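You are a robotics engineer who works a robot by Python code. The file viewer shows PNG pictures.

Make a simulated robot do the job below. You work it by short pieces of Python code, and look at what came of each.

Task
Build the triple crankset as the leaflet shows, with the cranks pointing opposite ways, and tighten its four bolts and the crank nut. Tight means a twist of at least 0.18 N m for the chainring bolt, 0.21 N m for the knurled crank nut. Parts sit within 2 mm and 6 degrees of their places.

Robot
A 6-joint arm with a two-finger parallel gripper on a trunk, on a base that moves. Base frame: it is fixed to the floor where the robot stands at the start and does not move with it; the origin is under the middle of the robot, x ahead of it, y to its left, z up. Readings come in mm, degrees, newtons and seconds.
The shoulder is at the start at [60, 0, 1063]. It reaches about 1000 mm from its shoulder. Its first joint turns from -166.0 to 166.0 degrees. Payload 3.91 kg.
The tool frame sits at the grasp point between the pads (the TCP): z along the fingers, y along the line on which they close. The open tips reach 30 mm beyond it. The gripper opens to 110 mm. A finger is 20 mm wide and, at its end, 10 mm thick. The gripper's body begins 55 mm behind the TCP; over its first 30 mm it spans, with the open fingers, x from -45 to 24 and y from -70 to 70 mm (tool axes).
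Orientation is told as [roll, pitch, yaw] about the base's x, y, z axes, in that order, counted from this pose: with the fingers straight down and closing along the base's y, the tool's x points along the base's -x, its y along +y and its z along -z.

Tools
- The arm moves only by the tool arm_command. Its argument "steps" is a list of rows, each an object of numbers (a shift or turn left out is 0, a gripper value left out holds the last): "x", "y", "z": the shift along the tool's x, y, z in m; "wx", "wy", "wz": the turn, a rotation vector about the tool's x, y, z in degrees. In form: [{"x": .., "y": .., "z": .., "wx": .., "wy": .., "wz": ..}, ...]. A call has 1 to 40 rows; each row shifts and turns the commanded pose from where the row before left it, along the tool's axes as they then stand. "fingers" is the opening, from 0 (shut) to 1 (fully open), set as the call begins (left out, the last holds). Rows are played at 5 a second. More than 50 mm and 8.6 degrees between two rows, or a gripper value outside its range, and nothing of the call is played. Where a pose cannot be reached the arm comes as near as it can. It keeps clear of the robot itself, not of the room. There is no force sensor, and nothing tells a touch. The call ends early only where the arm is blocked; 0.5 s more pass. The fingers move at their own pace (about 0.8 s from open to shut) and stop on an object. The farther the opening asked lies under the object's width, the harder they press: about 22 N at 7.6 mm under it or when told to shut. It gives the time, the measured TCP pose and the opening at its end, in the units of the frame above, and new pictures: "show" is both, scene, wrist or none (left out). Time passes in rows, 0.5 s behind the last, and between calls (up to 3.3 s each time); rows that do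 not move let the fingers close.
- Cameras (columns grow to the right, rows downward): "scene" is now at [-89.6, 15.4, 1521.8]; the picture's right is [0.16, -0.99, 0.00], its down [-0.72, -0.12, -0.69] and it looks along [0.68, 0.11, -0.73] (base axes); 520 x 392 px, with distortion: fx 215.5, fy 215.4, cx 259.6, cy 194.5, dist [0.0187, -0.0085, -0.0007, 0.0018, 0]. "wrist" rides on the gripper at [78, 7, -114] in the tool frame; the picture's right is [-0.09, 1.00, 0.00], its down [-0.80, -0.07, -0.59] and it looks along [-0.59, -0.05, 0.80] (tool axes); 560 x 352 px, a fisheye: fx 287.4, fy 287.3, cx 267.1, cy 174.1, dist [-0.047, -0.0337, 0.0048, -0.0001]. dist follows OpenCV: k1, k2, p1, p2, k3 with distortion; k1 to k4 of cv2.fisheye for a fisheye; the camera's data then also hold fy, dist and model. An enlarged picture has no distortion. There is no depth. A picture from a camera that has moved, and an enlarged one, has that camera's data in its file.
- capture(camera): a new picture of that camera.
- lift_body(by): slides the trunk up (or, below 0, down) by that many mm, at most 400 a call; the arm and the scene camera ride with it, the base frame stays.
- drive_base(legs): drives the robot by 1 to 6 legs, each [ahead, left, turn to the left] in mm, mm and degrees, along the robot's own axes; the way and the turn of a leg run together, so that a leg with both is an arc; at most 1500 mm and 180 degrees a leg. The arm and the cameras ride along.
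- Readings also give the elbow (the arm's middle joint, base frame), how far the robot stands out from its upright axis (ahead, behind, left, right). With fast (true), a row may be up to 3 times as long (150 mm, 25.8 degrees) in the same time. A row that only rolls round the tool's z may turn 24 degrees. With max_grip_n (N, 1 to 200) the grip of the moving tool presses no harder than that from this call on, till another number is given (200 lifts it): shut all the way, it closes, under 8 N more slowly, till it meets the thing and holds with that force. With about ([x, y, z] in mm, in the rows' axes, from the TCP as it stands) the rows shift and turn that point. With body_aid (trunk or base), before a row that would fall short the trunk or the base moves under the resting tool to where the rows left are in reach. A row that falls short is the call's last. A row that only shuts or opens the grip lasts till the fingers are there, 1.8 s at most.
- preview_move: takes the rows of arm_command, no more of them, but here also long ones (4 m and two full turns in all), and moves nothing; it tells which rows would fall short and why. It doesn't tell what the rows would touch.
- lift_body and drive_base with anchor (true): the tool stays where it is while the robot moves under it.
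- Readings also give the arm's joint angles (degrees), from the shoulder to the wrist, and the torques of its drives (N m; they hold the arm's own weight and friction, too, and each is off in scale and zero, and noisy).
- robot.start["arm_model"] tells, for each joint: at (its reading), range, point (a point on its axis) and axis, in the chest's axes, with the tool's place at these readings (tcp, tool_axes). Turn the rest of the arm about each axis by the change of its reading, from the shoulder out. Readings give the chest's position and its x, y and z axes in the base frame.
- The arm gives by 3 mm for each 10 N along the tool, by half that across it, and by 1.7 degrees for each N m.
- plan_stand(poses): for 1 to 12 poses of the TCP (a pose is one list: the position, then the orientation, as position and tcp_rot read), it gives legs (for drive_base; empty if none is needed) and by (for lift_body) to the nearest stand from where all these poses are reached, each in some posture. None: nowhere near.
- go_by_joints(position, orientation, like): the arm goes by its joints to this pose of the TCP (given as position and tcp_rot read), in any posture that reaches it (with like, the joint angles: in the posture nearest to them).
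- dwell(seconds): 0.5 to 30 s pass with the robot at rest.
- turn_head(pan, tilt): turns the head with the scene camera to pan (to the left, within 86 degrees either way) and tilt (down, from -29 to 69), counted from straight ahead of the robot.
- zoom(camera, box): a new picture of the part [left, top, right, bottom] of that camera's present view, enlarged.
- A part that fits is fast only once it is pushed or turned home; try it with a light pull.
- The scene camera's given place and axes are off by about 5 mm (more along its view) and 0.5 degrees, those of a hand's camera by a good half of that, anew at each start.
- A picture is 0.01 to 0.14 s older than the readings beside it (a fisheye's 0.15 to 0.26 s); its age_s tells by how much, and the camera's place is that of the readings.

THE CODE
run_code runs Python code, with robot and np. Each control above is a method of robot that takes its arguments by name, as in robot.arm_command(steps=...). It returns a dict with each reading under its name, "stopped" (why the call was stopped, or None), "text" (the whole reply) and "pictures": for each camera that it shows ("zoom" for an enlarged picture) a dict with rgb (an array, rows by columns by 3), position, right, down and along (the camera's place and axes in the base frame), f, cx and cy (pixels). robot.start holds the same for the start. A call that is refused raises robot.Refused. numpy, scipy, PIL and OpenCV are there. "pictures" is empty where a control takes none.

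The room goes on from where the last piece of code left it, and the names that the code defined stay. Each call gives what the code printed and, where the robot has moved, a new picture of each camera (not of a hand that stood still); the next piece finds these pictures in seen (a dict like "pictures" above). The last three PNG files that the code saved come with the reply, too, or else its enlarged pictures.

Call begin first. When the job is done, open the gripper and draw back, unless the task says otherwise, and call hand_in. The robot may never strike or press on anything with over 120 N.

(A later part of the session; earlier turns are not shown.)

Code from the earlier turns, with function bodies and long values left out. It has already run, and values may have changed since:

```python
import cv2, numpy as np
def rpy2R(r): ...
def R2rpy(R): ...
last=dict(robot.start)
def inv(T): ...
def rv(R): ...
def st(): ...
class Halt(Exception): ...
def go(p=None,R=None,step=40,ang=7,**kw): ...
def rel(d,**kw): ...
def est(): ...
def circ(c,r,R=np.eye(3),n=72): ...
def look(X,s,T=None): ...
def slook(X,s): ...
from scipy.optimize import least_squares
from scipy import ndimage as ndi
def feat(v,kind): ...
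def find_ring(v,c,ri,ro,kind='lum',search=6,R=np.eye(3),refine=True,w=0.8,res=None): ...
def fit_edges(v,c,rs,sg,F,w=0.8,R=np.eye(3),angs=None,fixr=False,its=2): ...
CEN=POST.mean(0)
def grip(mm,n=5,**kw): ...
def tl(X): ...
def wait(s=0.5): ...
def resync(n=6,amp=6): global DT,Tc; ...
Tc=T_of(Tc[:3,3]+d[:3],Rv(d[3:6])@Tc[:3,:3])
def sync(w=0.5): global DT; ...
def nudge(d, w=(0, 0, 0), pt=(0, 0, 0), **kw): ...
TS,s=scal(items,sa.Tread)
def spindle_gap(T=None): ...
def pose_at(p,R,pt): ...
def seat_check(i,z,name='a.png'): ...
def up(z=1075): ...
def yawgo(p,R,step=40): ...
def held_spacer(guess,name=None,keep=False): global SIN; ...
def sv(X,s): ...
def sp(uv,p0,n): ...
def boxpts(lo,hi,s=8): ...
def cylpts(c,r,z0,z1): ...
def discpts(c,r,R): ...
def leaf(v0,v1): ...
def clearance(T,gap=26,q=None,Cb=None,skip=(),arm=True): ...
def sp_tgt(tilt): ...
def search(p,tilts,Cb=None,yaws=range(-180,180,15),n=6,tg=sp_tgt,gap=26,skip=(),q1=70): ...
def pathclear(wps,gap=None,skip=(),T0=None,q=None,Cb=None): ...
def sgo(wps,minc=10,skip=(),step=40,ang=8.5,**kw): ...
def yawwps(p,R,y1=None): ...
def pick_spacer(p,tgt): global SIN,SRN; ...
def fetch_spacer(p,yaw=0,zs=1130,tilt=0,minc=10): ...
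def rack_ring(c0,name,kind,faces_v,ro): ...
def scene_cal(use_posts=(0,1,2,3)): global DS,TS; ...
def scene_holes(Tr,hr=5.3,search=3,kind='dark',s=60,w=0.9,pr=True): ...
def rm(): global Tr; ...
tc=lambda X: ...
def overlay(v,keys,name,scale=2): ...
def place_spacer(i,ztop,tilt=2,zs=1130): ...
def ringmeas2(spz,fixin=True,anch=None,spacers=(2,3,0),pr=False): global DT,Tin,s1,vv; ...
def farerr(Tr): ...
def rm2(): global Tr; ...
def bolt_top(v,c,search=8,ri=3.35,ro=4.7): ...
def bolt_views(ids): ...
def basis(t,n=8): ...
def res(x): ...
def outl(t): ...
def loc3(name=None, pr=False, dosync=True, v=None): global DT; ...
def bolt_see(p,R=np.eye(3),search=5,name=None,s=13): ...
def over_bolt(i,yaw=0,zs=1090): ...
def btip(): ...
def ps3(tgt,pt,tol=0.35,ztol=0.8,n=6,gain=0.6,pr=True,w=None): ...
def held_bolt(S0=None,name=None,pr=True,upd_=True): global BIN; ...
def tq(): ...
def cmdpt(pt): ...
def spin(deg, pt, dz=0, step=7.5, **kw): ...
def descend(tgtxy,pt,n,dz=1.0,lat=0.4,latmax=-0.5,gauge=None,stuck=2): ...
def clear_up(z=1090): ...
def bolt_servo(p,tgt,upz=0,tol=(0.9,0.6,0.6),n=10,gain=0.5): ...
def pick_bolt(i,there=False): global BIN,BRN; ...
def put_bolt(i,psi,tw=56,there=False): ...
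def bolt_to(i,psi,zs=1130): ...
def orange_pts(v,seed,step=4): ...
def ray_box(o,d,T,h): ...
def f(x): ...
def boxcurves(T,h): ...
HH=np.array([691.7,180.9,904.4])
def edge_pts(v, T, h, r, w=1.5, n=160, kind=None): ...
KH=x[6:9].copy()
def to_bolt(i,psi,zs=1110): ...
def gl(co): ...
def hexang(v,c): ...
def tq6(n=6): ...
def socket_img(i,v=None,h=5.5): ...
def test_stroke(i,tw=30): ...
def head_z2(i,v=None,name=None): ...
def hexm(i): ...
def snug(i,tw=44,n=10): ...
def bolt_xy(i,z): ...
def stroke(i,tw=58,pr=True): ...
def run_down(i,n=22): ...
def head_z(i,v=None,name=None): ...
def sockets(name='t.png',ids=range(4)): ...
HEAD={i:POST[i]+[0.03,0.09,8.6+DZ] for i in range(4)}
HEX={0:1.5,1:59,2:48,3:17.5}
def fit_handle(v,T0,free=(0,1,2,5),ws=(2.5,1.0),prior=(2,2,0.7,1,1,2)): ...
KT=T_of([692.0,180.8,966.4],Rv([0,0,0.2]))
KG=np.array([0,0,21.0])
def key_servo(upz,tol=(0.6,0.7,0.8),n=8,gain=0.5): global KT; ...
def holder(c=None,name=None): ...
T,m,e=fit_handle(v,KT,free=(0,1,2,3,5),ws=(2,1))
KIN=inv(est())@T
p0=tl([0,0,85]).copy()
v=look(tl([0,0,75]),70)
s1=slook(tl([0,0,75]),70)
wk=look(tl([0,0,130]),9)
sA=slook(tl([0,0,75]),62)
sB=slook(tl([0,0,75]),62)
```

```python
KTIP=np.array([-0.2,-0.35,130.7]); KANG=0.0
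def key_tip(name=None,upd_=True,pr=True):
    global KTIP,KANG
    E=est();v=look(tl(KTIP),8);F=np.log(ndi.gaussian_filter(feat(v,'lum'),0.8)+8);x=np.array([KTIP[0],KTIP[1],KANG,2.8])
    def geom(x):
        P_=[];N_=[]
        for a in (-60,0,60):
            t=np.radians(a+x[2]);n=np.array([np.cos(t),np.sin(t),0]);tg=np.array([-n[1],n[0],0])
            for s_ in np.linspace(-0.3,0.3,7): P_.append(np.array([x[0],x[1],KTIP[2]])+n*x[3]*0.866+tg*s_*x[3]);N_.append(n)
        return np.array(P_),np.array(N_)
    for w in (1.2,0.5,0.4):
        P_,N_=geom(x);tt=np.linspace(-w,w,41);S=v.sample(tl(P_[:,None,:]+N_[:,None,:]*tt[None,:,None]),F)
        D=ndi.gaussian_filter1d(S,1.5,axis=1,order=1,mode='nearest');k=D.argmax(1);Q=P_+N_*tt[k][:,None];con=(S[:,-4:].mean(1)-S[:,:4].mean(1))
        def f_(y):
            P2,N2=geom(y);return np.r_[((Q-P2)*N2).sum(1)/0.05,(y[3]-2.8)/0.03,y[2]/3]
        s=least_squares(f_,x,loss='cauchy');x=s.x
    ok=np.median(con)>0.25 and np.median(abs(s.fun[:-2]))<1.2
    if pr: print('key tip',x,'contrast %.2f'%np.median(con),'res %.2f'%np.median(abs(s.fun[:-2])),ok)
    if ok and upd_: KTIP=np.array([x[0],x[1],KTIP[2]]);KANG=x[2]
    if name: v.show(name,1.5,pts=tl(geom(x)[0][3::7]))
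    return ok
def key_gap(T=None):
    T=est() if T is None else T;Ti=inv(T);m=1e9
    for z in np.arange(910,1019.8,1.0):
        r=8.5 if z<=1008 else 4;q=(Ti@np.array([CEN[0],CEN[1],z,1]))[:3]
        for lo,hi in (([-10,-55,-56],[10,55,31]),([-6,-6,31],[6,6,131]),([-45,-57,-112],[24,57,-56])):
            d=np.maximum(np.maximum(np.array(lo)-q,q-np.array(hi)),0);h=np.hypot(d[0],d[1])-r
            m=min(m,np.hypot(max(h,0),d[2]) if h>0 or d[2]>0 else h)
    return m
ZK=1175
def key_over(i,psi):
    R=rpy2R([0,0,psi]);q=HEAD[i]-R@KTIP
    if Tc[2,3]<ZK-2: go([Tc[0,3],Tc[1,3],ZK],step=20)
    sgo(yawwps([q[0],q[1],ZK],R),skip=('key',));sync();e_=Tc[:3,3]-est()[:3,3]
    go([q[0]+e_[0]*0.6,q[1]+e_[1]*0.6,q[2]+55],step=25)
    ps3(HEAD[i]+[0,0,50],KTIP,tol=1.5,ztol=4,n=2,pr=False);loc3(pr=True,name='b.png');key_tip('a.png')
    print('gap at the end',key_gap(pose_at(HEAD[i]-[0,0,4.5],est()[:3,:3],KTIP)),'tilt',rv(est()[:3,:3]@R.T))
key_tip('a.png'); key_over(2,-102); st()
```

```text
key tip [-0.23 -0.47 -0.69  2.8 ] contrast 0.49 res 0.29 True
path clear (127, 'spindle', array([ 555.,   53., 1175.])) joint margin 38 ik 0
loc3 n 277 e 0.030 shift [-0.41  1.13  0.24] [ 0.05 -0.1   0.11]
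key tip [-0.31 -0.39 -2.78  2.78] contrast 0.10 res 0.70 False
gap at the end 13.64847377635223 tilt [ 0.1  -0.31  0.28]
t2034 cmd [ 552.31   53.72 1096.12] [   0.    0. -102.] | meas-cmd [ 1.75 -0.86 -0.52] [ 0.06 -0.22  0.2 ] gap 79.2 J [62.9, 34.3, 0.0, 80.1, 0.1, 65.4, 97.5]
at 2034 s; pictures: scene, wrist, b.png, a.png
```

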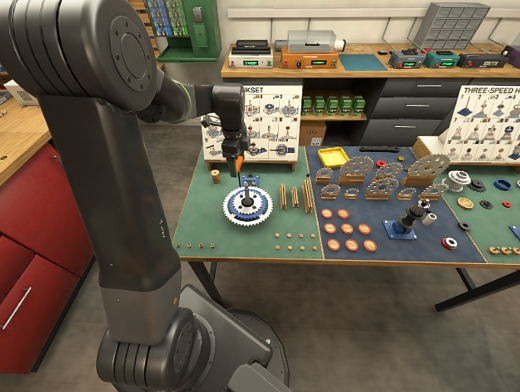

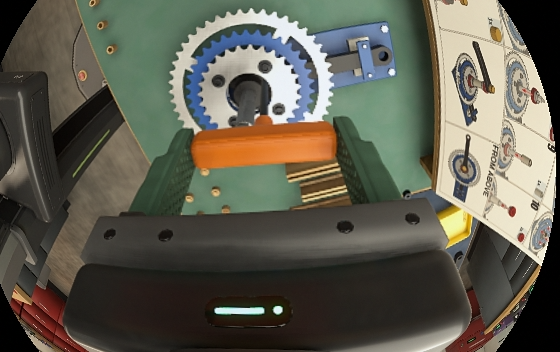

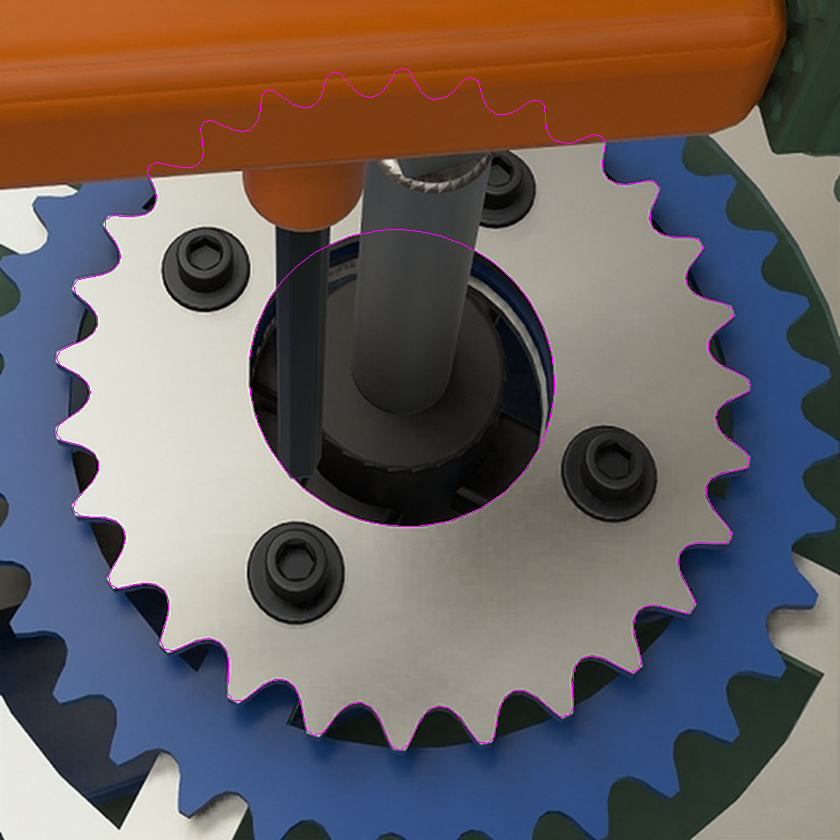

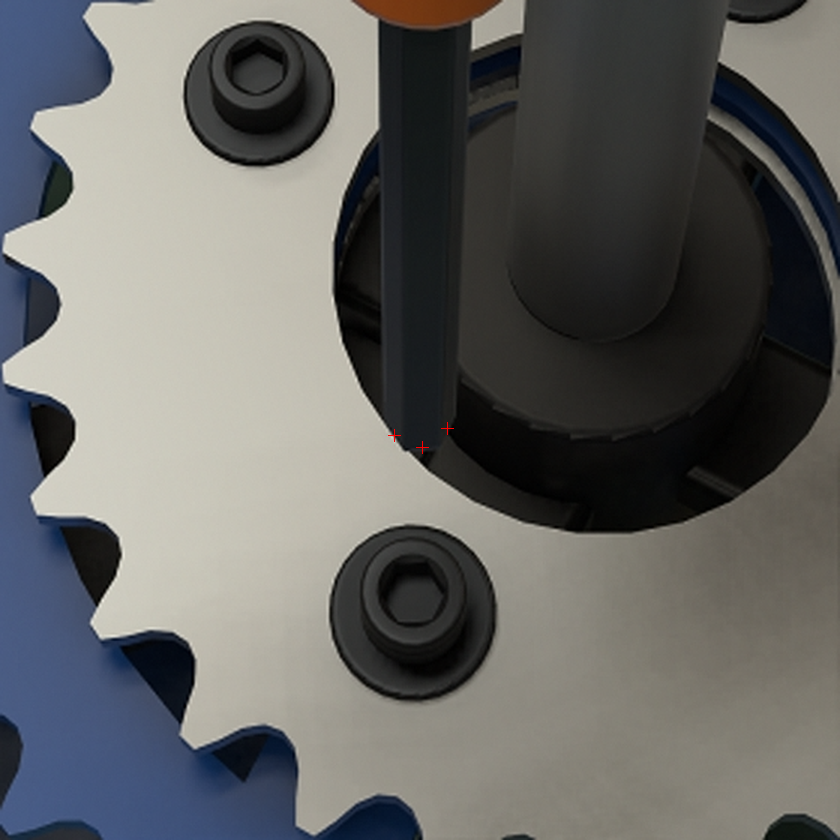

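```python
ps3(HEAD[2]+[0,0,32],KTIP,tol=1.5,ztol=3,n=2,pr=False); key_tip()
ps3(HEAD[2]+[0,0,8],KTIP,tol=1,ztol=2,n=2,pr=False)
d=ps3(HEAD[2]+[0,0,1.8],KTIP,tol=0.4,ztol=0.8,n=10,gain=0.4)
def kshow(i,name='a.png'):
    v=look(HEAD[i],10);a=np.log(v.rgb.astype(np.float32)+6);v.rgb=((a-np.log(6))/(np.log(261)-np.log(6))*255).astype(np.uint8)
    v.show(name,1.5,curves=[circ(HEAD[i],3.285)],pts=[tl(KTIP+[2.42,0,0])])
kshow(2); s1=slook(HEAD[2],14); s1.T=TS; s1.show('b.png',1.5)
```

```text
key tip [-0.22 -0.47 -0.82  2.79] contrast 1.45 res 0.46 True
  n 231 e0.03 err [-0.31  0.02 -6.28]
  n 224 e0.03 err [ 0.37  0.02 -0.36]
at 2042 s; pictures: scene, wrist, a.png, b.png
```

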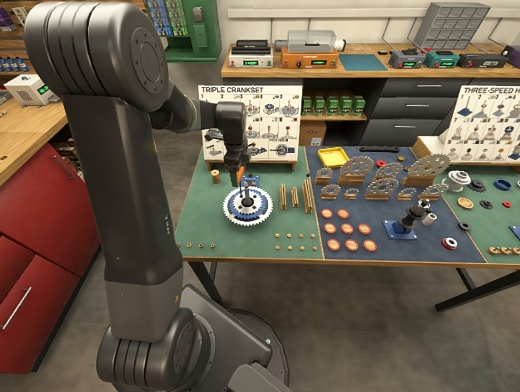

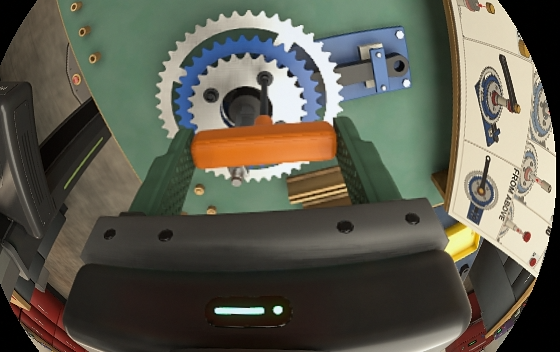

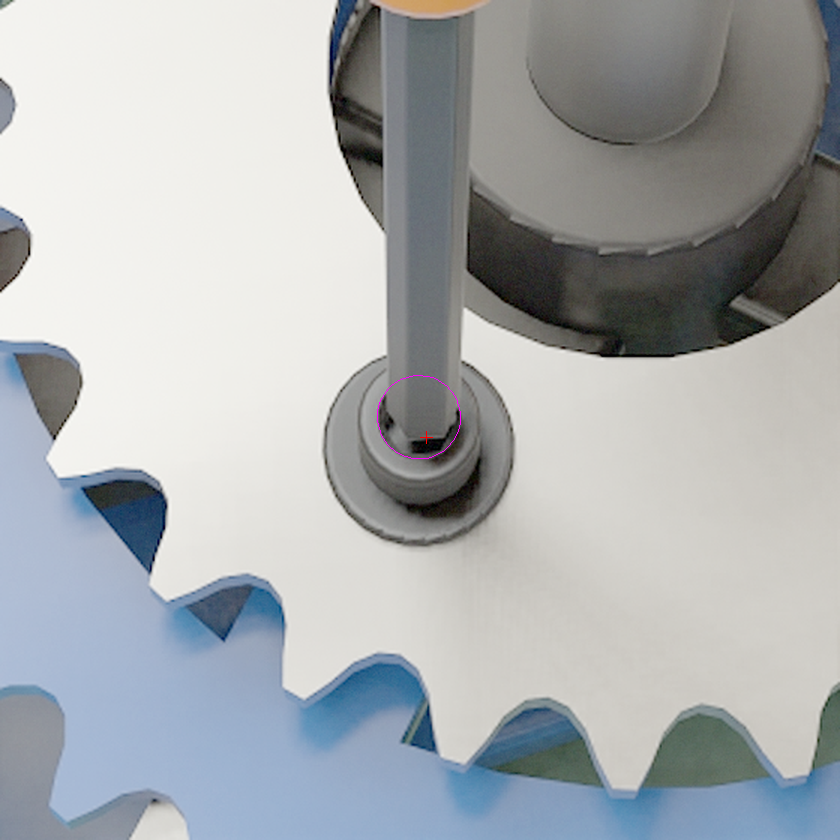

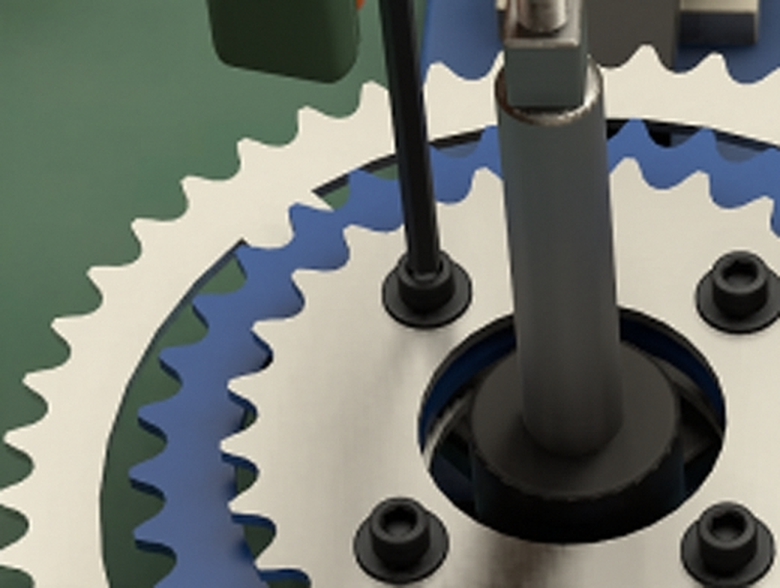

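```python
def key_in(i,tries=12):
    for k in range(tries):
        loc3();d=HEAD[i]-tl(KTIP);t0=tq();zc=cmdpt(KTIP)[2]+d[2]   # commanded height at which the tip meets the head
        nudge([d[0]*0.4,d[1]*0.4,d[2]-1.3],pt=KTIP,step=1.5);loc3();p=tl(KTIP)-HEAD[i];print(' try',k,'from',-d,'to',p,'dtq',(tq()-t0)[1:])
        for j in range(5):
            if j==0 and p[2]>-0.15 and np.hypot(*p[:2])>0.6: break
            z0=p[2];nudge([0,0,-1.0],pt=KTIP);loc3();p=tl(KTIP)-HEAD[i];print('     ',p,'dtq',(tq()-t0)[1:])
            if z0-p[2]<0.2 and (tq()-t0)[1]>1.0: break
        if p[2]<-2.5: return p
        nudge([-p[0]*0.4,-p[1]*0.4,zc+1.5-cmdpt(KTIP)[2]],pt=KTIP,step=2)
    raise Halt('key not in')
key_in(2); kshow(2); s1=slook(HEAD[2],14); s1.T=TS; s1.show('b.png',1.5)
```

```text
try 0 from [-0.37 -0.02  2.16] to [-0.    0.24 -2.42] dtq [ 0.57 -0.08  0.22 -0.01  0.1  -0.01]
      [ 0.02  0.2  -2.39] dtq [ 2.41 -0.13  1.07  0.08 -0.04 -0.01]
 try 1 from [ 0.02  0.05 -0.18] to [0.11 0.06 0.11] dtq [-0.07 -0.03  0.12  0.03 -0.05 -0.02]
      [ 0.06  0.04 -1.3 ] dtq [ 0.    0.02  0.04  0.02 -0.04 -0.01]
      [ 0.04  0.04 -2.17] dtq [-0.19 -0.06  0.86 -0.25  0.59 -0.01]
      [ 0.04  0.04 -2.32] dtq [ 1.3   0.05  1.34 -0.01  0.31 -0.03]
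 try 2 from [-1.49 -0.68  2.35] to [-1.42 -1.04  1.19] dtq [ 2.32  0.02  0.53  0.39 -0.31 -0.02]
 try 3 from [ 0.06 -0.11  1.3 ] to [-0.04 -0.   -0.86] dtq [ 0.21  0.07 -0.1  -0.23 -0.05 -0.01]
      [ 0.29  0.09 -1.62] dtq [-0.19  0.08 -1.18 -0.14 -0.61  0.02]
      [ 0.3   0.09 -2.12] dtq [ 0.19  0.08 -1.03 -0.14 -0.81 -0.03]
      [ 0.29  0.1  -2.09] dtq [ 0.55  0.13  0.25  0.2  -0.56 -0.01]
      [ 0.3   0.09 -2.14] dtq [ 3.39  0.1   1.16  0.27 -0.4  -0.04]
 try 4 from [0.52 1.11 1.97] to [ 0.28  0.26 -1.28] dtq [-0.2  -0.1  -0.34 -0.06 -0.12  0.03]
      [ 0.17  0.16 -2.22] dtq [-0.22 -0.13  0.02 -0.16 -0.28  0.05]
      [ 0.08  0.07 -2.37] dtq [ 0.98 -0.06  1.12 -0.11  0.24  0.05]
      [-0.03  0.08 -2.52] dtq [ 2.47 -0.01  1.27  0.03  0.09  0.  ]
at 2065 s; pictures: scene, wrist, a.png, b.png
```

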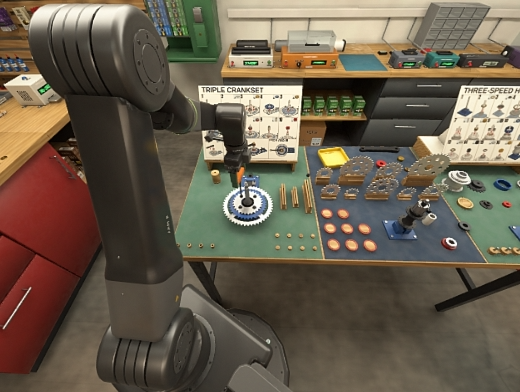

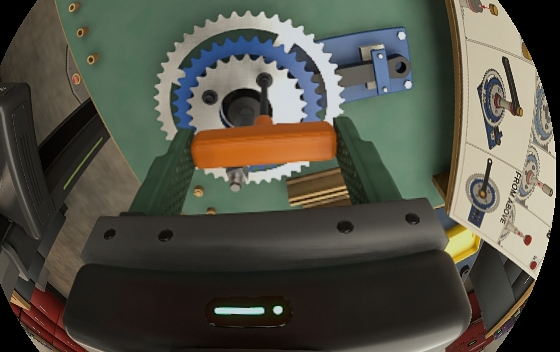

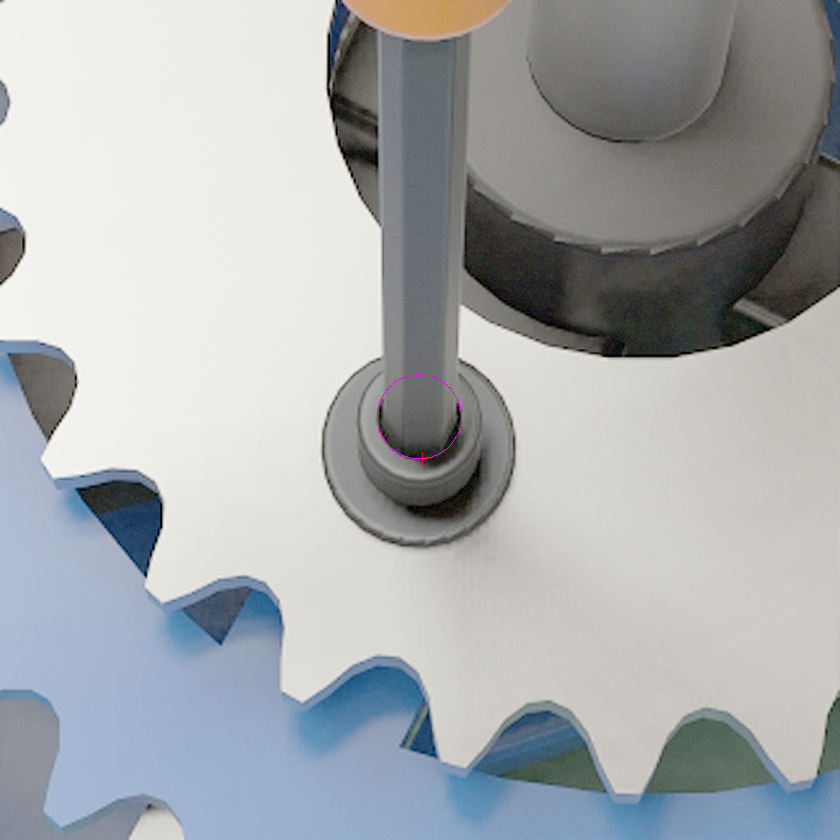

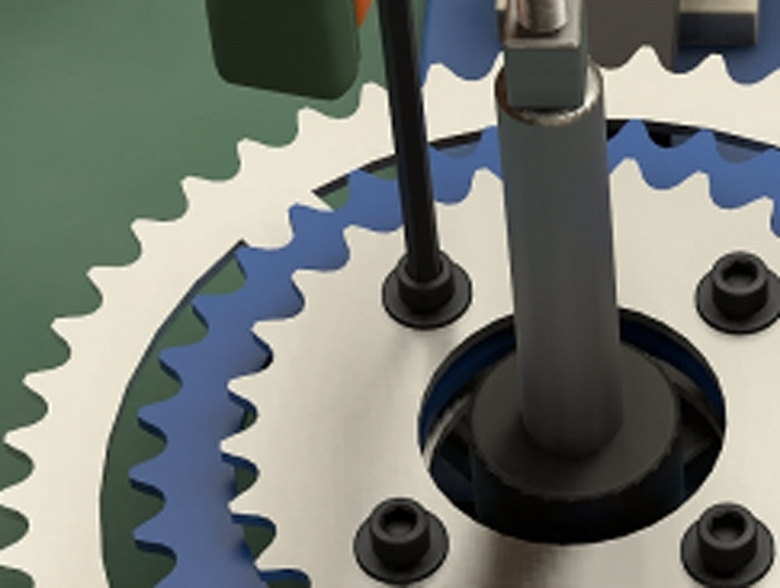

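```python
def key_state(i):
    loc3();p=tl(KTIP)-HEAD[i];yaw=R2rpy(est()[:3,:3])[2]
    v=look(tl(KG),52);T,m,e=fit_handle(v,est()@KIN,free=(0,1,2,5),ws=(1.5,0.8),prior=(1,1,1,1,1,3));K=inv(est())@T
    return p,yaw,K[:3,3]-KIN[:3,3],rv(K[:3,:3]@KIN[:3,:3].T)[2]
def key_turn(i,n,step=3,lim=0.3,base=-0.09):
    for k in range(n):
        spin(step,KTIP,step=1.5);t=tq()[-1];p,yaw,dk,da=key_state(i);t2=tq()[-1]
        print('yaw cmd %.1f meas %.1f J6 %.2f %.2f'%(R2rpy(Tc[:3,:3])[2],yaw,t-base,t2-base),'tip',p,'handle',dk,'%.2f'%da,last['finger_gap'])
        if (t+t2)/2-base>lim or abs(da)>2.5 or p[2]>-1.2: return
print(key_state(2),tq())
key_turn(2,10,step=2.5)
```

```text
(array([-0.01,  0.07, -2.49]), np.float64(-101.7276870679442), array([-0.14,  0.  ,  0.19]), np.float64(0.01947422885180261)) [  0.03 -17.32   0.27  -6.67  -0.55  -0.01  -0.11]
yaw cmd -104.5 meas -104.5 J6 0.04 0.01 tip [ 0.05  0.01 -2.63] handle [-0.13  0.01  0.19] 0.06 79.2
yaw cmd -107.0 meas -106.8 J6 -0.02 0.00 tip [ 0.06  0.04 -2.63] handle [-0.1   0.    0.14] 0.05 79.2
yaw cmd -109.5 meas -109.2 J6 -0.03 -0.02 tip [ 0.06  0.06 -2.59] handle [-0.11  0.02  0.14] 0.01 79.2
yaw cmd -112.0 meas -112.0 J6 -0.03 -0.02 tip [ 0.15  0.07 -2.34] handle [-0.08  0.    0.1 ] 0.02 79.2
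yaw cmd -114.5 meas -114.3 J6 0.02 -0.04 tip [ 0.11  0.06 -2.37] handle [-0.11  0.03  0.14] 0.04 79.2
yaw cmd -117.0 meas -116.9 J6 0.02 0.03 tip [ 0.05  0.04 -2.51] handle [-0.09  0.02  0.11] 0.02 79.2
yaw cmd -119.5 meas -119.3 J6 -0.05 -0.01 tip [ 0.16  0.11 -2.26] handle [-0.09  0.02  0.11] 0.02 79.2
yaw cmd -122.0 meas -122.1 J6 0.04 -0.04 tip [ 0.07  0.12 -2.55] handle [-0.09  0.02  0.12] 0.03 79.2
yaw cmd -124.5 meas -124.6 J6 0.01 0.01 tip [ 0.12  0.14 -2.38] handle [-0.08  0.01  0.1 ] 0.02 79.2
yaw cmd -127.0 meas -127.0 J6 0.04 -0.01 tip [ 0.12  0.1  -2.4 ] handle [-0.09  0.02  0.1 ] 0.03 79.2
at 2077 s; pictures: scene, wrist, 4442_zoom.png, 4446_zoom.png, 4447_zoom.png
```

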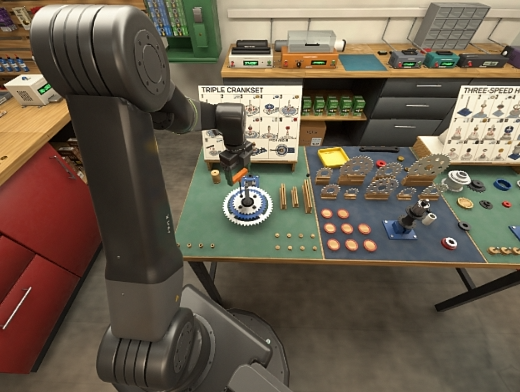

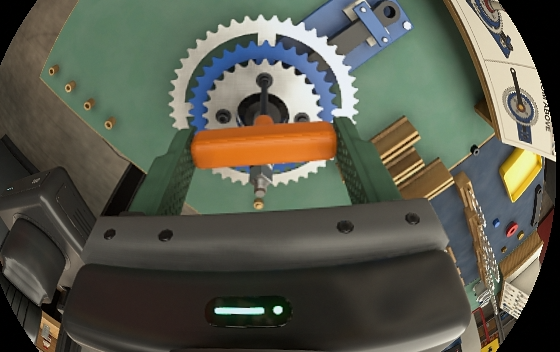

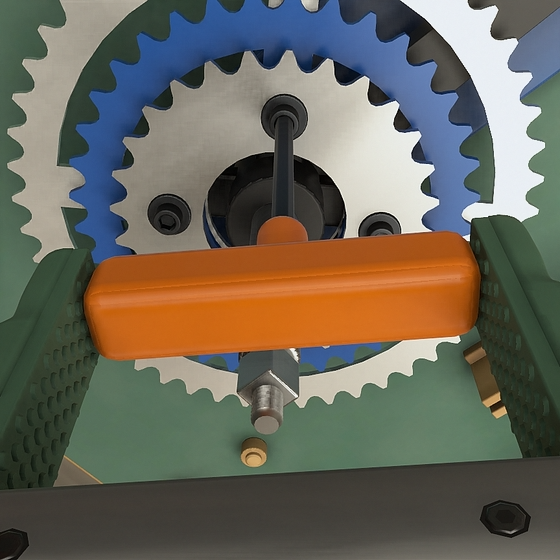

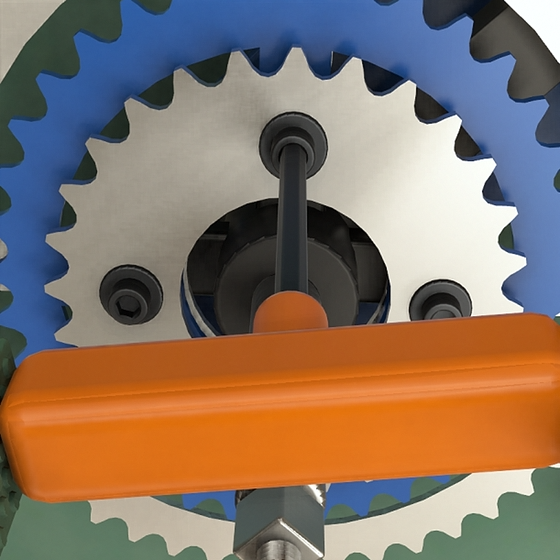

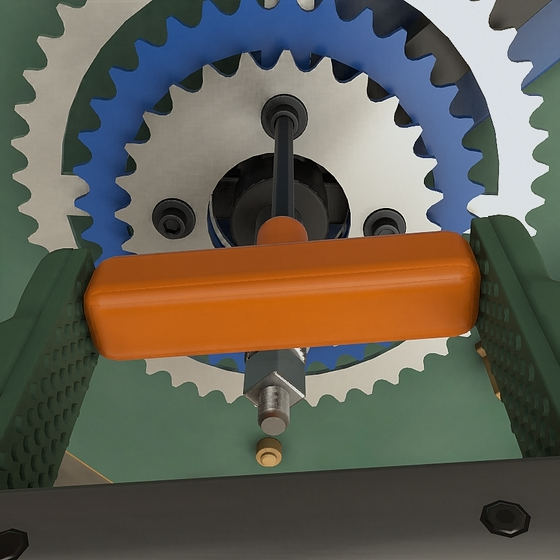

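```python
key_turn(2,12,step=3); kshow(2); st()
```

```text
yaw cmd -130.0 meas -130.0 J6 0.02 0.01 tip [ 0.17  0.14 -2.34] handle [-0.11  0.    0.13] 0.03 79.2
yaw cmd -133.0 meas -132.9 J6 0.03 0.01 tip [ 0.09  0.13 -2.53] handle [-0.12  0.02  0.15] 0.03 79.2
yaw cmd -136.0 meas -135.9 J6 -0.03 0.02 tip [ 0.19  0.12 -2.29] handle [-0.1   0.02  0.12] 0.04 79.2
yaw cmd -139.0 meas -139.1 J6 0.00 0.03 tip [ 0.1   0.16 -2.61] handle [-0.15  0.    0.19] 0.02 79.2
yaw cmd -142.0 meas -142.0 J6 0.03 0.04 tip [ 0.22  0.11 -2.3 ] handle [-0.14  0.03  0.17] 0.03 79.2
yaw cmd -145.0 meas -144.8 J6 0.07 0.03 tip [ 0.2   0.07 -2.3 ] handle [-0.15  0.    0.19] 0.02 79.2
yaw cmd -148.0 meas -148.1 J6 0.04 0.04 tip [ 0.12  0.11 -2.58] handle [-0.16  0.01  0.21] 0.03 79.2
yaw cmd -151.0 meas -150.9 J6 0.07 0.00 tip [ 0.23  0.03 -2.2 ] handle [-0.14  0.01  0.18] 0.02 79.2
yaw cmd -154.0 meas -154.0 J6 0.01 0.00 tip [ 0.2   0.04 -2.31] handle [-0.14  0.02  0.18] 0.03 79.2
yaw cmd -157.0 meas -156.9 J6 0.07 0.03 tip [ 0.19  0.03 -2.55] handle [-0.18  0.02  0.23] 0.03 79.2
yaw cmd -160.0 meas -159.9 J6 0.04 0.04 tip [ 0.23 -0.04 -2.26] handle [-0.19 -0.    0.24] 0.00 79.2
yaw cmd -163.0 meas -162.5 J6 0.08 0.04 tip [ 0.24 -0.09 -2.24] handle [-0.14  0.    0.15] -0.00 79.2
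t2092 cmd [ 554.07   50.8  1042.23] [   0.   -0. -163.] | meas-cmd [-0.09  0.31  0.97] [ 0.25 -0.13  0.3 ] gap 79.2 J [63.1, 38.6, 0.0, 82.7, 0.2, 58.7, 158.0]
at 2092 s; pictures: scene, wrist, a.png
```

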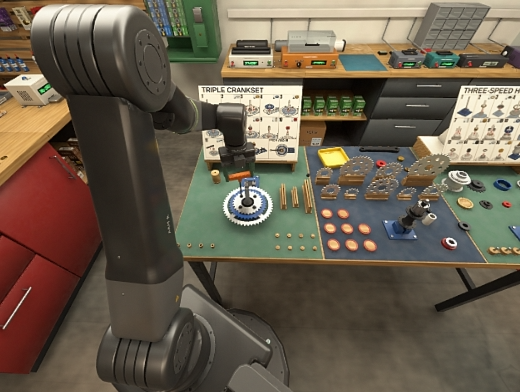

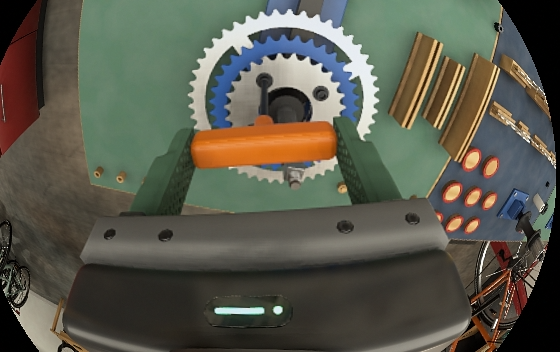

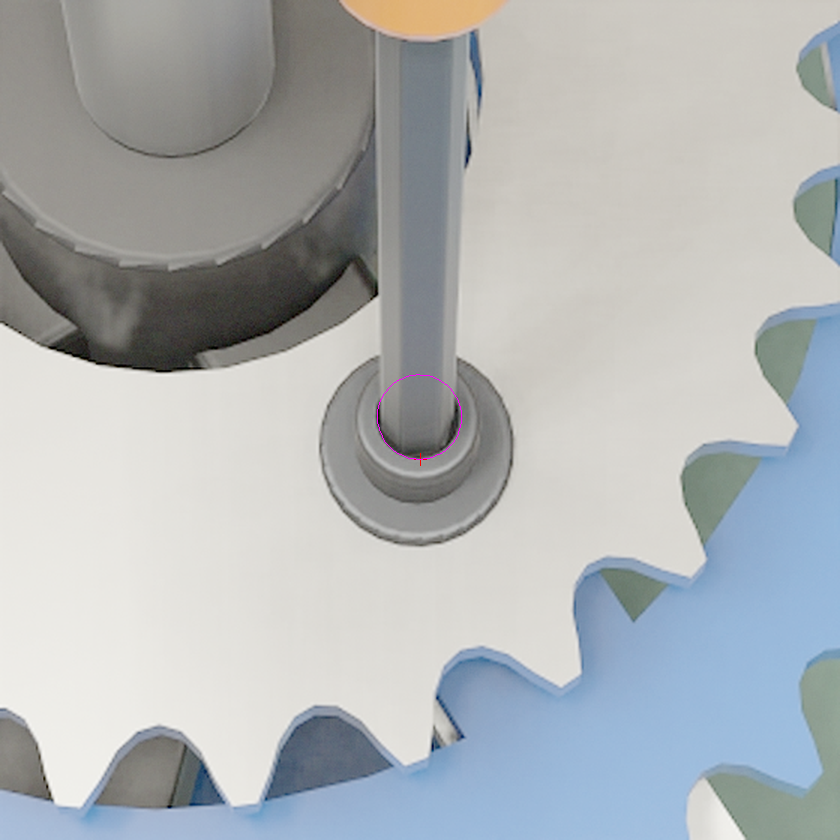

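```python
key_turn(2,3,step=3)
def key_in(i,tries=12):
    for k in range(tries):
        loc3();d=HEAD[i]-tl(KTIP);t0=tq();zc=cmdpt(KTIP)[2]+d[2]
        nudge([d[0]*0.4,d[1]*0.4,d[2]-0.4],pt=KTIP,step=1.5);loc3();p=tl(KTIP)-HEAD[i];msg=' try %d from %s to %s'%(k,-d,p)
        for j in range(6):
            if p[2]>0.7 and np.hypot(*p[:2])>0.6 and (j>0 or (tq()-t0)[1]>0.8): break
            z0=p[2];nudge([0,0,-1.0],pt=KTIP);loc3();p=tl(KTIP)-HEAD[i]
            if (tq()-t0)[1]>(1.0 if (p[2]<-1.8 or z0-p[2]<0.2) else 3): break
        print(msg,'end',p,'dtq',(tq()-t0)[1:])
        if p[2]<-1.7: return p
        nudge([-p[0]*0.4,-p[1]*0.4,zc+3-cmdpt(KTIP)[2]],pt=KTIP,step=2)
    raise Halt('key not in')
def key_out(i,back=6.5,h=14):
    spin(-back,KTIP,step=2);nudge([0,0,3],pt=KTIP,step=1.5);nudge([0,0,h+1],pt=KTIP,step=4);loc3()
    v=look(HEAD[i],10);a,q=hexang(v,HEAD[i]);yaw=R2rpy(est()[:3,:3])[2];print('socket %.1f (%.2f), by the key %.1f'%(a,q,(yaw+30)%60));HEX[i]=(yaw+30)%60
    return v
def key_again(i,psi):
    y=R2rpy(Tc[:3,:3])[2];spin(y-psi,KTIP,step=8)
    ps3(HEAD[i]+[0,0,8],KTIP,tol=1,ztol=2,n=2,pr=False);ps3(HEAD[i]+[0,0,3],KTIP,tol=0.5,ztol=0.8,n=6,gain=0.4,pr=False);return key_in(i)
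key_out(2,h=22); kshow(2); key_tip()
```

```text
yaw cmd -166.0 meas -165.8 J6 0.07 0.02 tip [ 0.15 -0.06 -2.62] handle [-0.14  0.    0.18] 0.02 79.2
yaw cmd -169.0 meas -168.8 J6 0.06 0.04 tip [ 0.23 -0.1  -2.29] handle [-0.13 -0.01  0.16] 0.03 79.2
yaw cmd -172.0 meas -171.9 J6 0.03 0.01 tip [ 0.17 -0.04 -2.64] handle [-0.16  0.02  0.18] 0.01 79.2
socket 48.8 (0.09), by the key 44.3
key tip [-0.33 -0.58 -1.06  2.78] contrast 0.18 res 0.42 False
at 2100 s; pictures: scene, wrist, a.png
```

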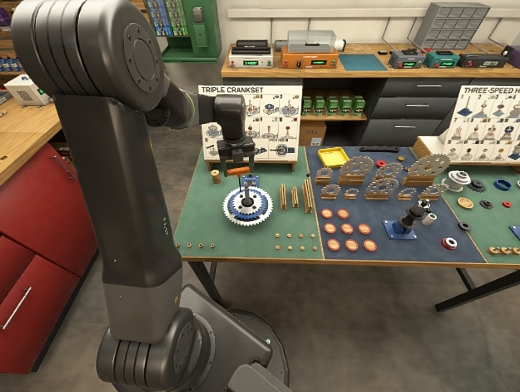

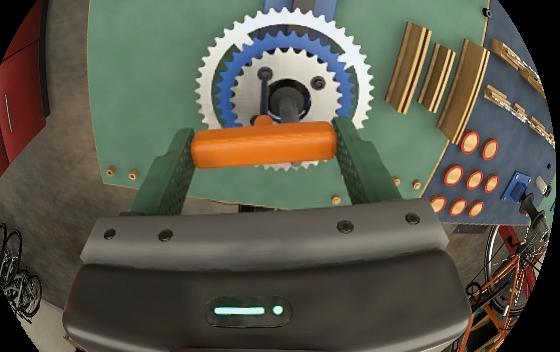

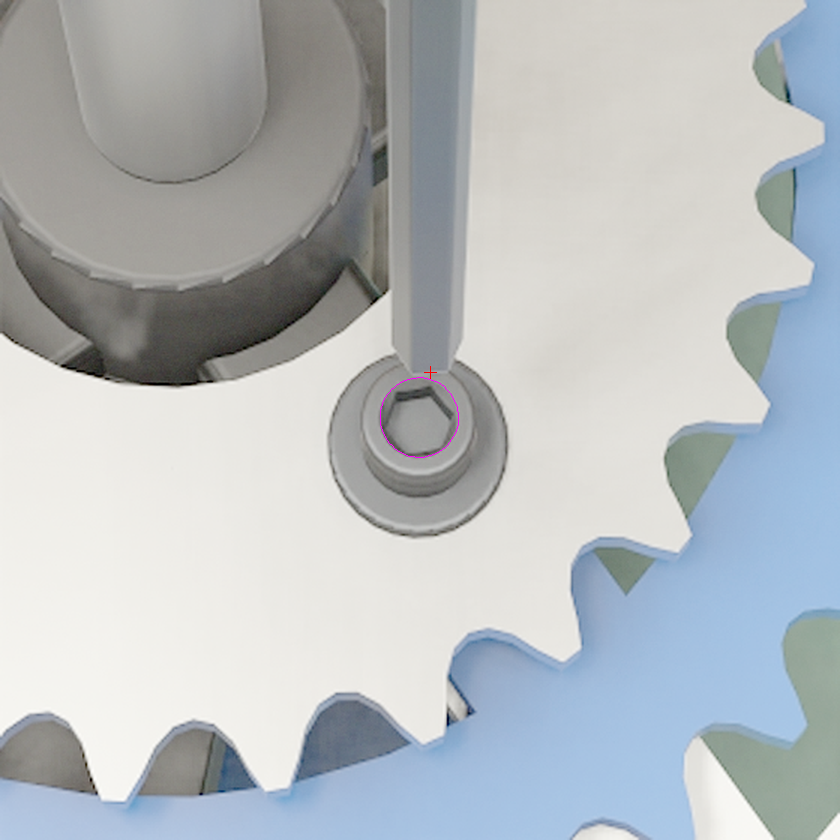

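```python
key_again(2,-101); key_turn(2,10,step=4); key_out(2,back=9,h=22); kshow(2)
```

```text
try 0 from [-0.52  0.02  3.17] to [ 0.21  0.01 -1.32] end [ 0.31  0.19 -2.25] dtq [ 2.43 -0.12  0.95  0.08 -0.08 -0.01]
yaw cmd -105.0 meas -104.8 J6 0.01 -0.01 tip [ 0.13  0.13 -2.44] handle [-0.11  0.02  0.14] 0.01 79.2
yaw cmd -109.0 meas -108.9 J6 0.04 -0.01 tip [ 0.08  0.16 -2.37] handle [-0.09  0.03  0.09] 0.02 79.2
yaw cmd -113.0 meas -112.6 J6 0.02 0.02 tip [ 0.04  0.11 -2.52] handle [-0.09  0.02  0.08] 0.01 79.2
yaw cmd -117.0 meas -116.9 J6 0.10 0.06 tip [ 0.15  0.09 -2.25] handle [-0.12  0.04  0.13] 0.03 79.2
yaw cmd -121.0 meas -120.7 J6 0.10 0.10 tip [ 0.12  0.09 -2.44] handle [-0.12  0.02  0.11] 0.01 79.2
yaw cmd -125.0 meas -124.8 J6 0.11 0.10 tip [ 0.13  0.07 -2.37] handle [-0.1   0.03  0.1 ] 0.01 79.2
yaw cmd -129.0 meas -128.7 J6 0.11 0.06 tip [ 0.12  0.03 -2.42] handle [-0.14  0.02  0.15] 0.02 79.2
yaw cmd -133.0 meas -132.8 J6 0.12 0.08 tip [ 0.03  0.03 -2.59] handle [-0.12  0.03  0.13] 0.01 79.2
yaw cmd -137.0 meas -136.7 J6 0.14 0.12 tip [ 0.04 -0.01 -2.58] handle [-0.13  0.02  0.14] 0.02 79.2
yaw cmd -141.0 meas -140.6 J6 0.17 0.10 tip [ 0.05 -0.04 -2.54] handle [-0.15  0.02  0.19] 0.04 79.2
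socket 24.4 (0.11), by the key 18.2
at 2134 s; pictures: scene, wrist, a.png
```

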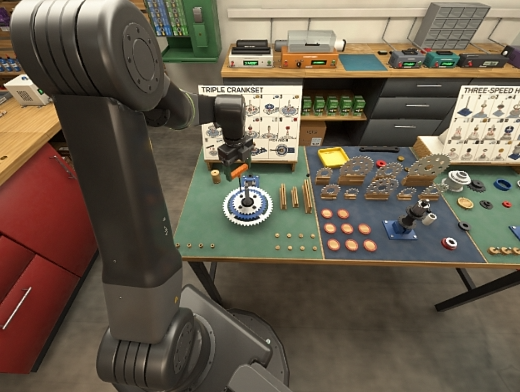

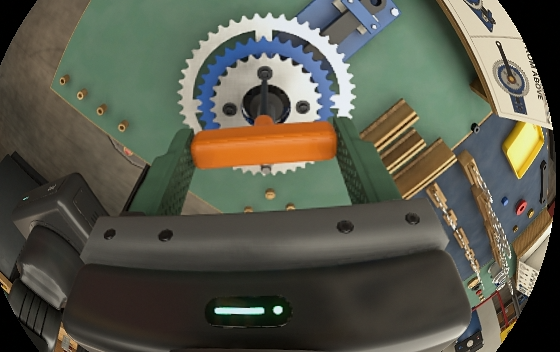

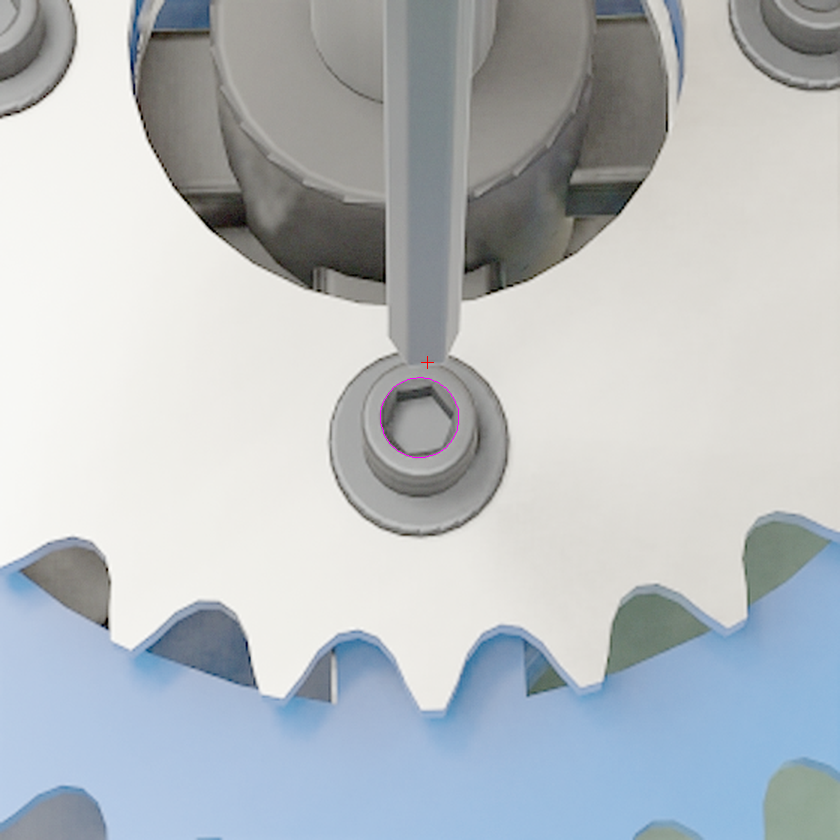

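```python
def key_out(i,back=14,h=22):
    spin(-back,KTIP,step=2.5);nudge([0,0,3],pt=KTIP,step=1.5);nudge([0,0,h+1],pt=KTIP,step=4);loc3()
    v=look(HEAD[i],10);a,q=hexang(v,HEAD[i]);yaw=R2rpy(est()[:3,:3])[2];b=(yaw+30)%60;print('socket %.1f (%.2f), by the key %.1f'%(a,q,b))
    HEX[i]=a if abs((a-b+30)%60-30)<8 else b
    return v
def key_turn(i,yend,step=4,lim=0.28,base=-0.09,first=10):
    out=[];hi=False
    while True:
        y=R2rpy(Tc[:3,:3])[2];s_=min(first if not out else step,y-yend)
        if s_<0.5: break
        spin(s_,KTIP,step=2);t=tq()[-1];loc3();t2=tq()[-1];p=tl(KTIP)-HEAD[i];m=(t+t2)/2-base;out.append((round(y-s_),round(m,2)))
        if p[2]>-1.2: print('key lifted',p);break
        if m>lim+0.08 or (len(out)>1 and (m+out[-2][1])/2>lim): hi=True;break
    print('bolt',i,[(int(a),float(b)) for a,b in out],'handle',key_state(i)[2:]);return hi
def key_psi(i,hi):
    return hi-((hi-(HEX[i]-30))%60)
HEX[2]=24.4
key_again(2,key_psi(2,-80)); done=key_turn(2,-172); key_out(2)
if not done:
    key_again(2,key_psi(2,-80)); done=key_turn(2,-172); key_out(2)
kshow(2); print(done)
```

```text
try 0 from [-0.4   0.07  2.3 ] to [-0.09 -0.   -0.52] end [ 0.04  0.09 -2.64] dtq [ 1.05 -0.05  0.74  0.38  0.   -0.02]
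bolt 2 [(-136, 0.05), (-140, 0.1), (-144, 0.17), (-148, 0.12), (-152, 0.12), (-156, 0.18), (-160, 0.14), (-164, 0.14), (-168, 0.19), (-172, 0.2)] handle (array([-0.17,  0.  ,  0.19]), np.float64(-0.0029854672133352664))
socket 52.9 (0.10), by the key 52.6
 try 0 from [-0.24 -0.37  3.25] to [-0.07  0.03 -1.25] end [-0.05 -0.22 -2.56] dtq [ 2.21 -0.05  1.    0.03 -0.1  -0.01]
bolt 2 [(-107, 0.02), (-111, 0.14), (-115, 0.18), (-119, 0.18), (-123, 0.22), (-127, 0.24), (-131, 0.2), (-135, 0.24), (-139, 0.28), (-143, 0.25), (-147, 0.28), (-151, 0.26), (-155, 0.24), (-159, 0.26), (-163, 0.32)] handle (array([-0.14,  0.01,  0.14]), np.float64(-0.026178402111865357))
socket 5.7 (0.06), by the key 0.8
True
at 2198 s; pictures: scene, wrist, a.png
```

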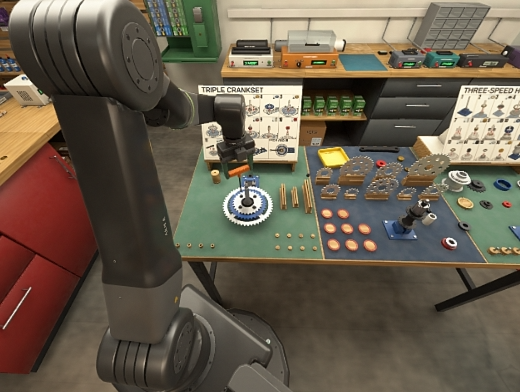

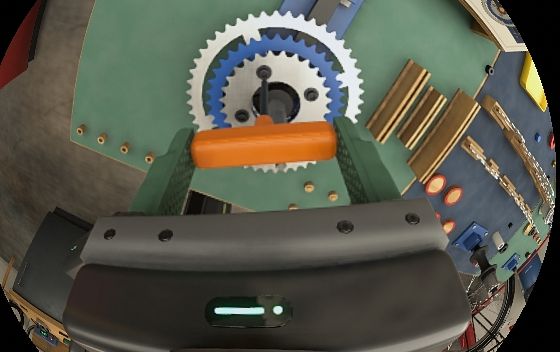

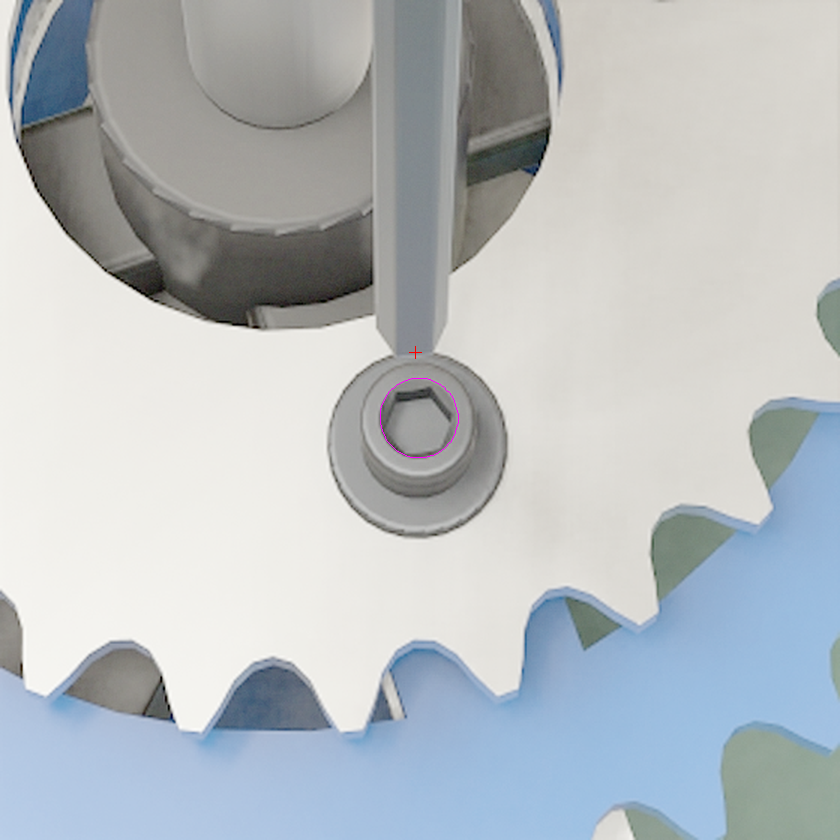

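```python
KR_={2:(-83,-172),1:(97,-7),3:(7,-97),0:(7,-97)}
def tighten(i,lim=0.28,n=4,first=True):
    hi,lo=KR_[i]
    for k in range(n):
        psi=key_psi(i,hi)
        if k==0 and first:
            key_over(i,psi);ps3(HEAD[i]+[0,0,26],KTIP,tol=1.5,ztol=3,n=2,pr=False);key_tip(upd_=False)
            a,q=hexang(look(HEAD[i],10),HEAD[i]);print('socket seen',a,q,'record',HEX[i],'bolt offset',bolt_xy(i,7.8))
        for a in (psi,lo): 
            g=key_gap(pose_at(HEAD[i]-[0,0,3],rpy2R([0,0,a]),KTIP))
            if g<4.5: raise Halt('key gap %.1f'%g)
        key_again(i,psi);done=key_turn(i,lo,lim=lim,step=5,first=14);key_out(i,back=15)
        if done: break
    kshow(i);return done
print(tighten(1))
```

```text
path clear (126, 'spindle', array([ 540.,   37., 1175.])) joint margin 38 ik 0
loc3 n 283 e 0.031 shift [-0.51 -0.69  0.65] [-0.05 -0.19  0.07]
key tip [ 0.   -0.4  -0.88  2.81] contrast 1.29 res 0.57 True
gap at the end 9.217045992101394 tilt [ 0.01 -0.    0.12]
key tip [-0.08 -0.38  1.63  2.82] contrast 1.11 res 0.56 True
socket seen 0.008413515476824205 0.11181249151452001 record 59 bolt offset (array([0.04, 0.03, 0.  ]), {'rms': 0.018, 'n': 54})
 try 0 from [ 0.83 -0.05  2.51] to [ 0.15 -0.4  -0.5 ] end [ 0.13 -0.22 -2.09] dtq [ 2.16  0.08  0.57  0.43 -0.33  0.  ]
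bolt 1 [(75, 0.0), (70, 0.03), (65, 0.01), (60, 0.01), (55, 0.07), (50, 0.06), (45, 0.06), (40, 0.06), (35, 0.11), (30, 0.12), (25, 0.09), (20, 0.12), (15, 0.1), (10, 0.1), (5, 0.14), (0, 0.13), (-5, 0.16), (-7, 0.18)] handle (array([-0.05,  0.04,  0.05]), np.float64(-0.0060113710258401535))
socket 36.0 (0.16), by the key 38.1
 try 0 from [ 0.43 -0.22  2.43] to [ 0.12 -0.22 -0.47] end [ 0.15 -0.25 -2.34] dtq [ 1.82  0.11  0.67 -0.16 -0.33  0.  ]
bolt 1 [(52, 0.16), (47, 0.16), (42, 0.16), (37, 0.14), (32, 0.18), (27, 0.17), (22, 0.2), (17, 0.18), (12, 0.21), (7, 0.19), (2, 0.24), (-3, 0.21), (-7, 0.24)] handle (array([-0.08,  0.04,  0.08]), np.float64(0.008232069802018703))
socket 40.0 (0.19), by the key 37.9
 try 0 from [-0.24  0.32  2.94] to [ 0.01 -0.04 -0.04] end [ 0.02  0.03 -2.19] dtq [ 2.39 -0.02  1.79  0.51  0.43  0.  ]
bolt 1 [(56, 0.14), (51, 0.26), (46, 0.26), (41, 0.21), (36, 0.3), (31, 0.29)] handle (array([-0.11,  0.  ,  0.08]), np.float64(-0.008226836979566174))
socket 13.9 (0.11), by the key 15.6
True
at 2319 s; pictures: scene, wrist, b.png, a.png
```

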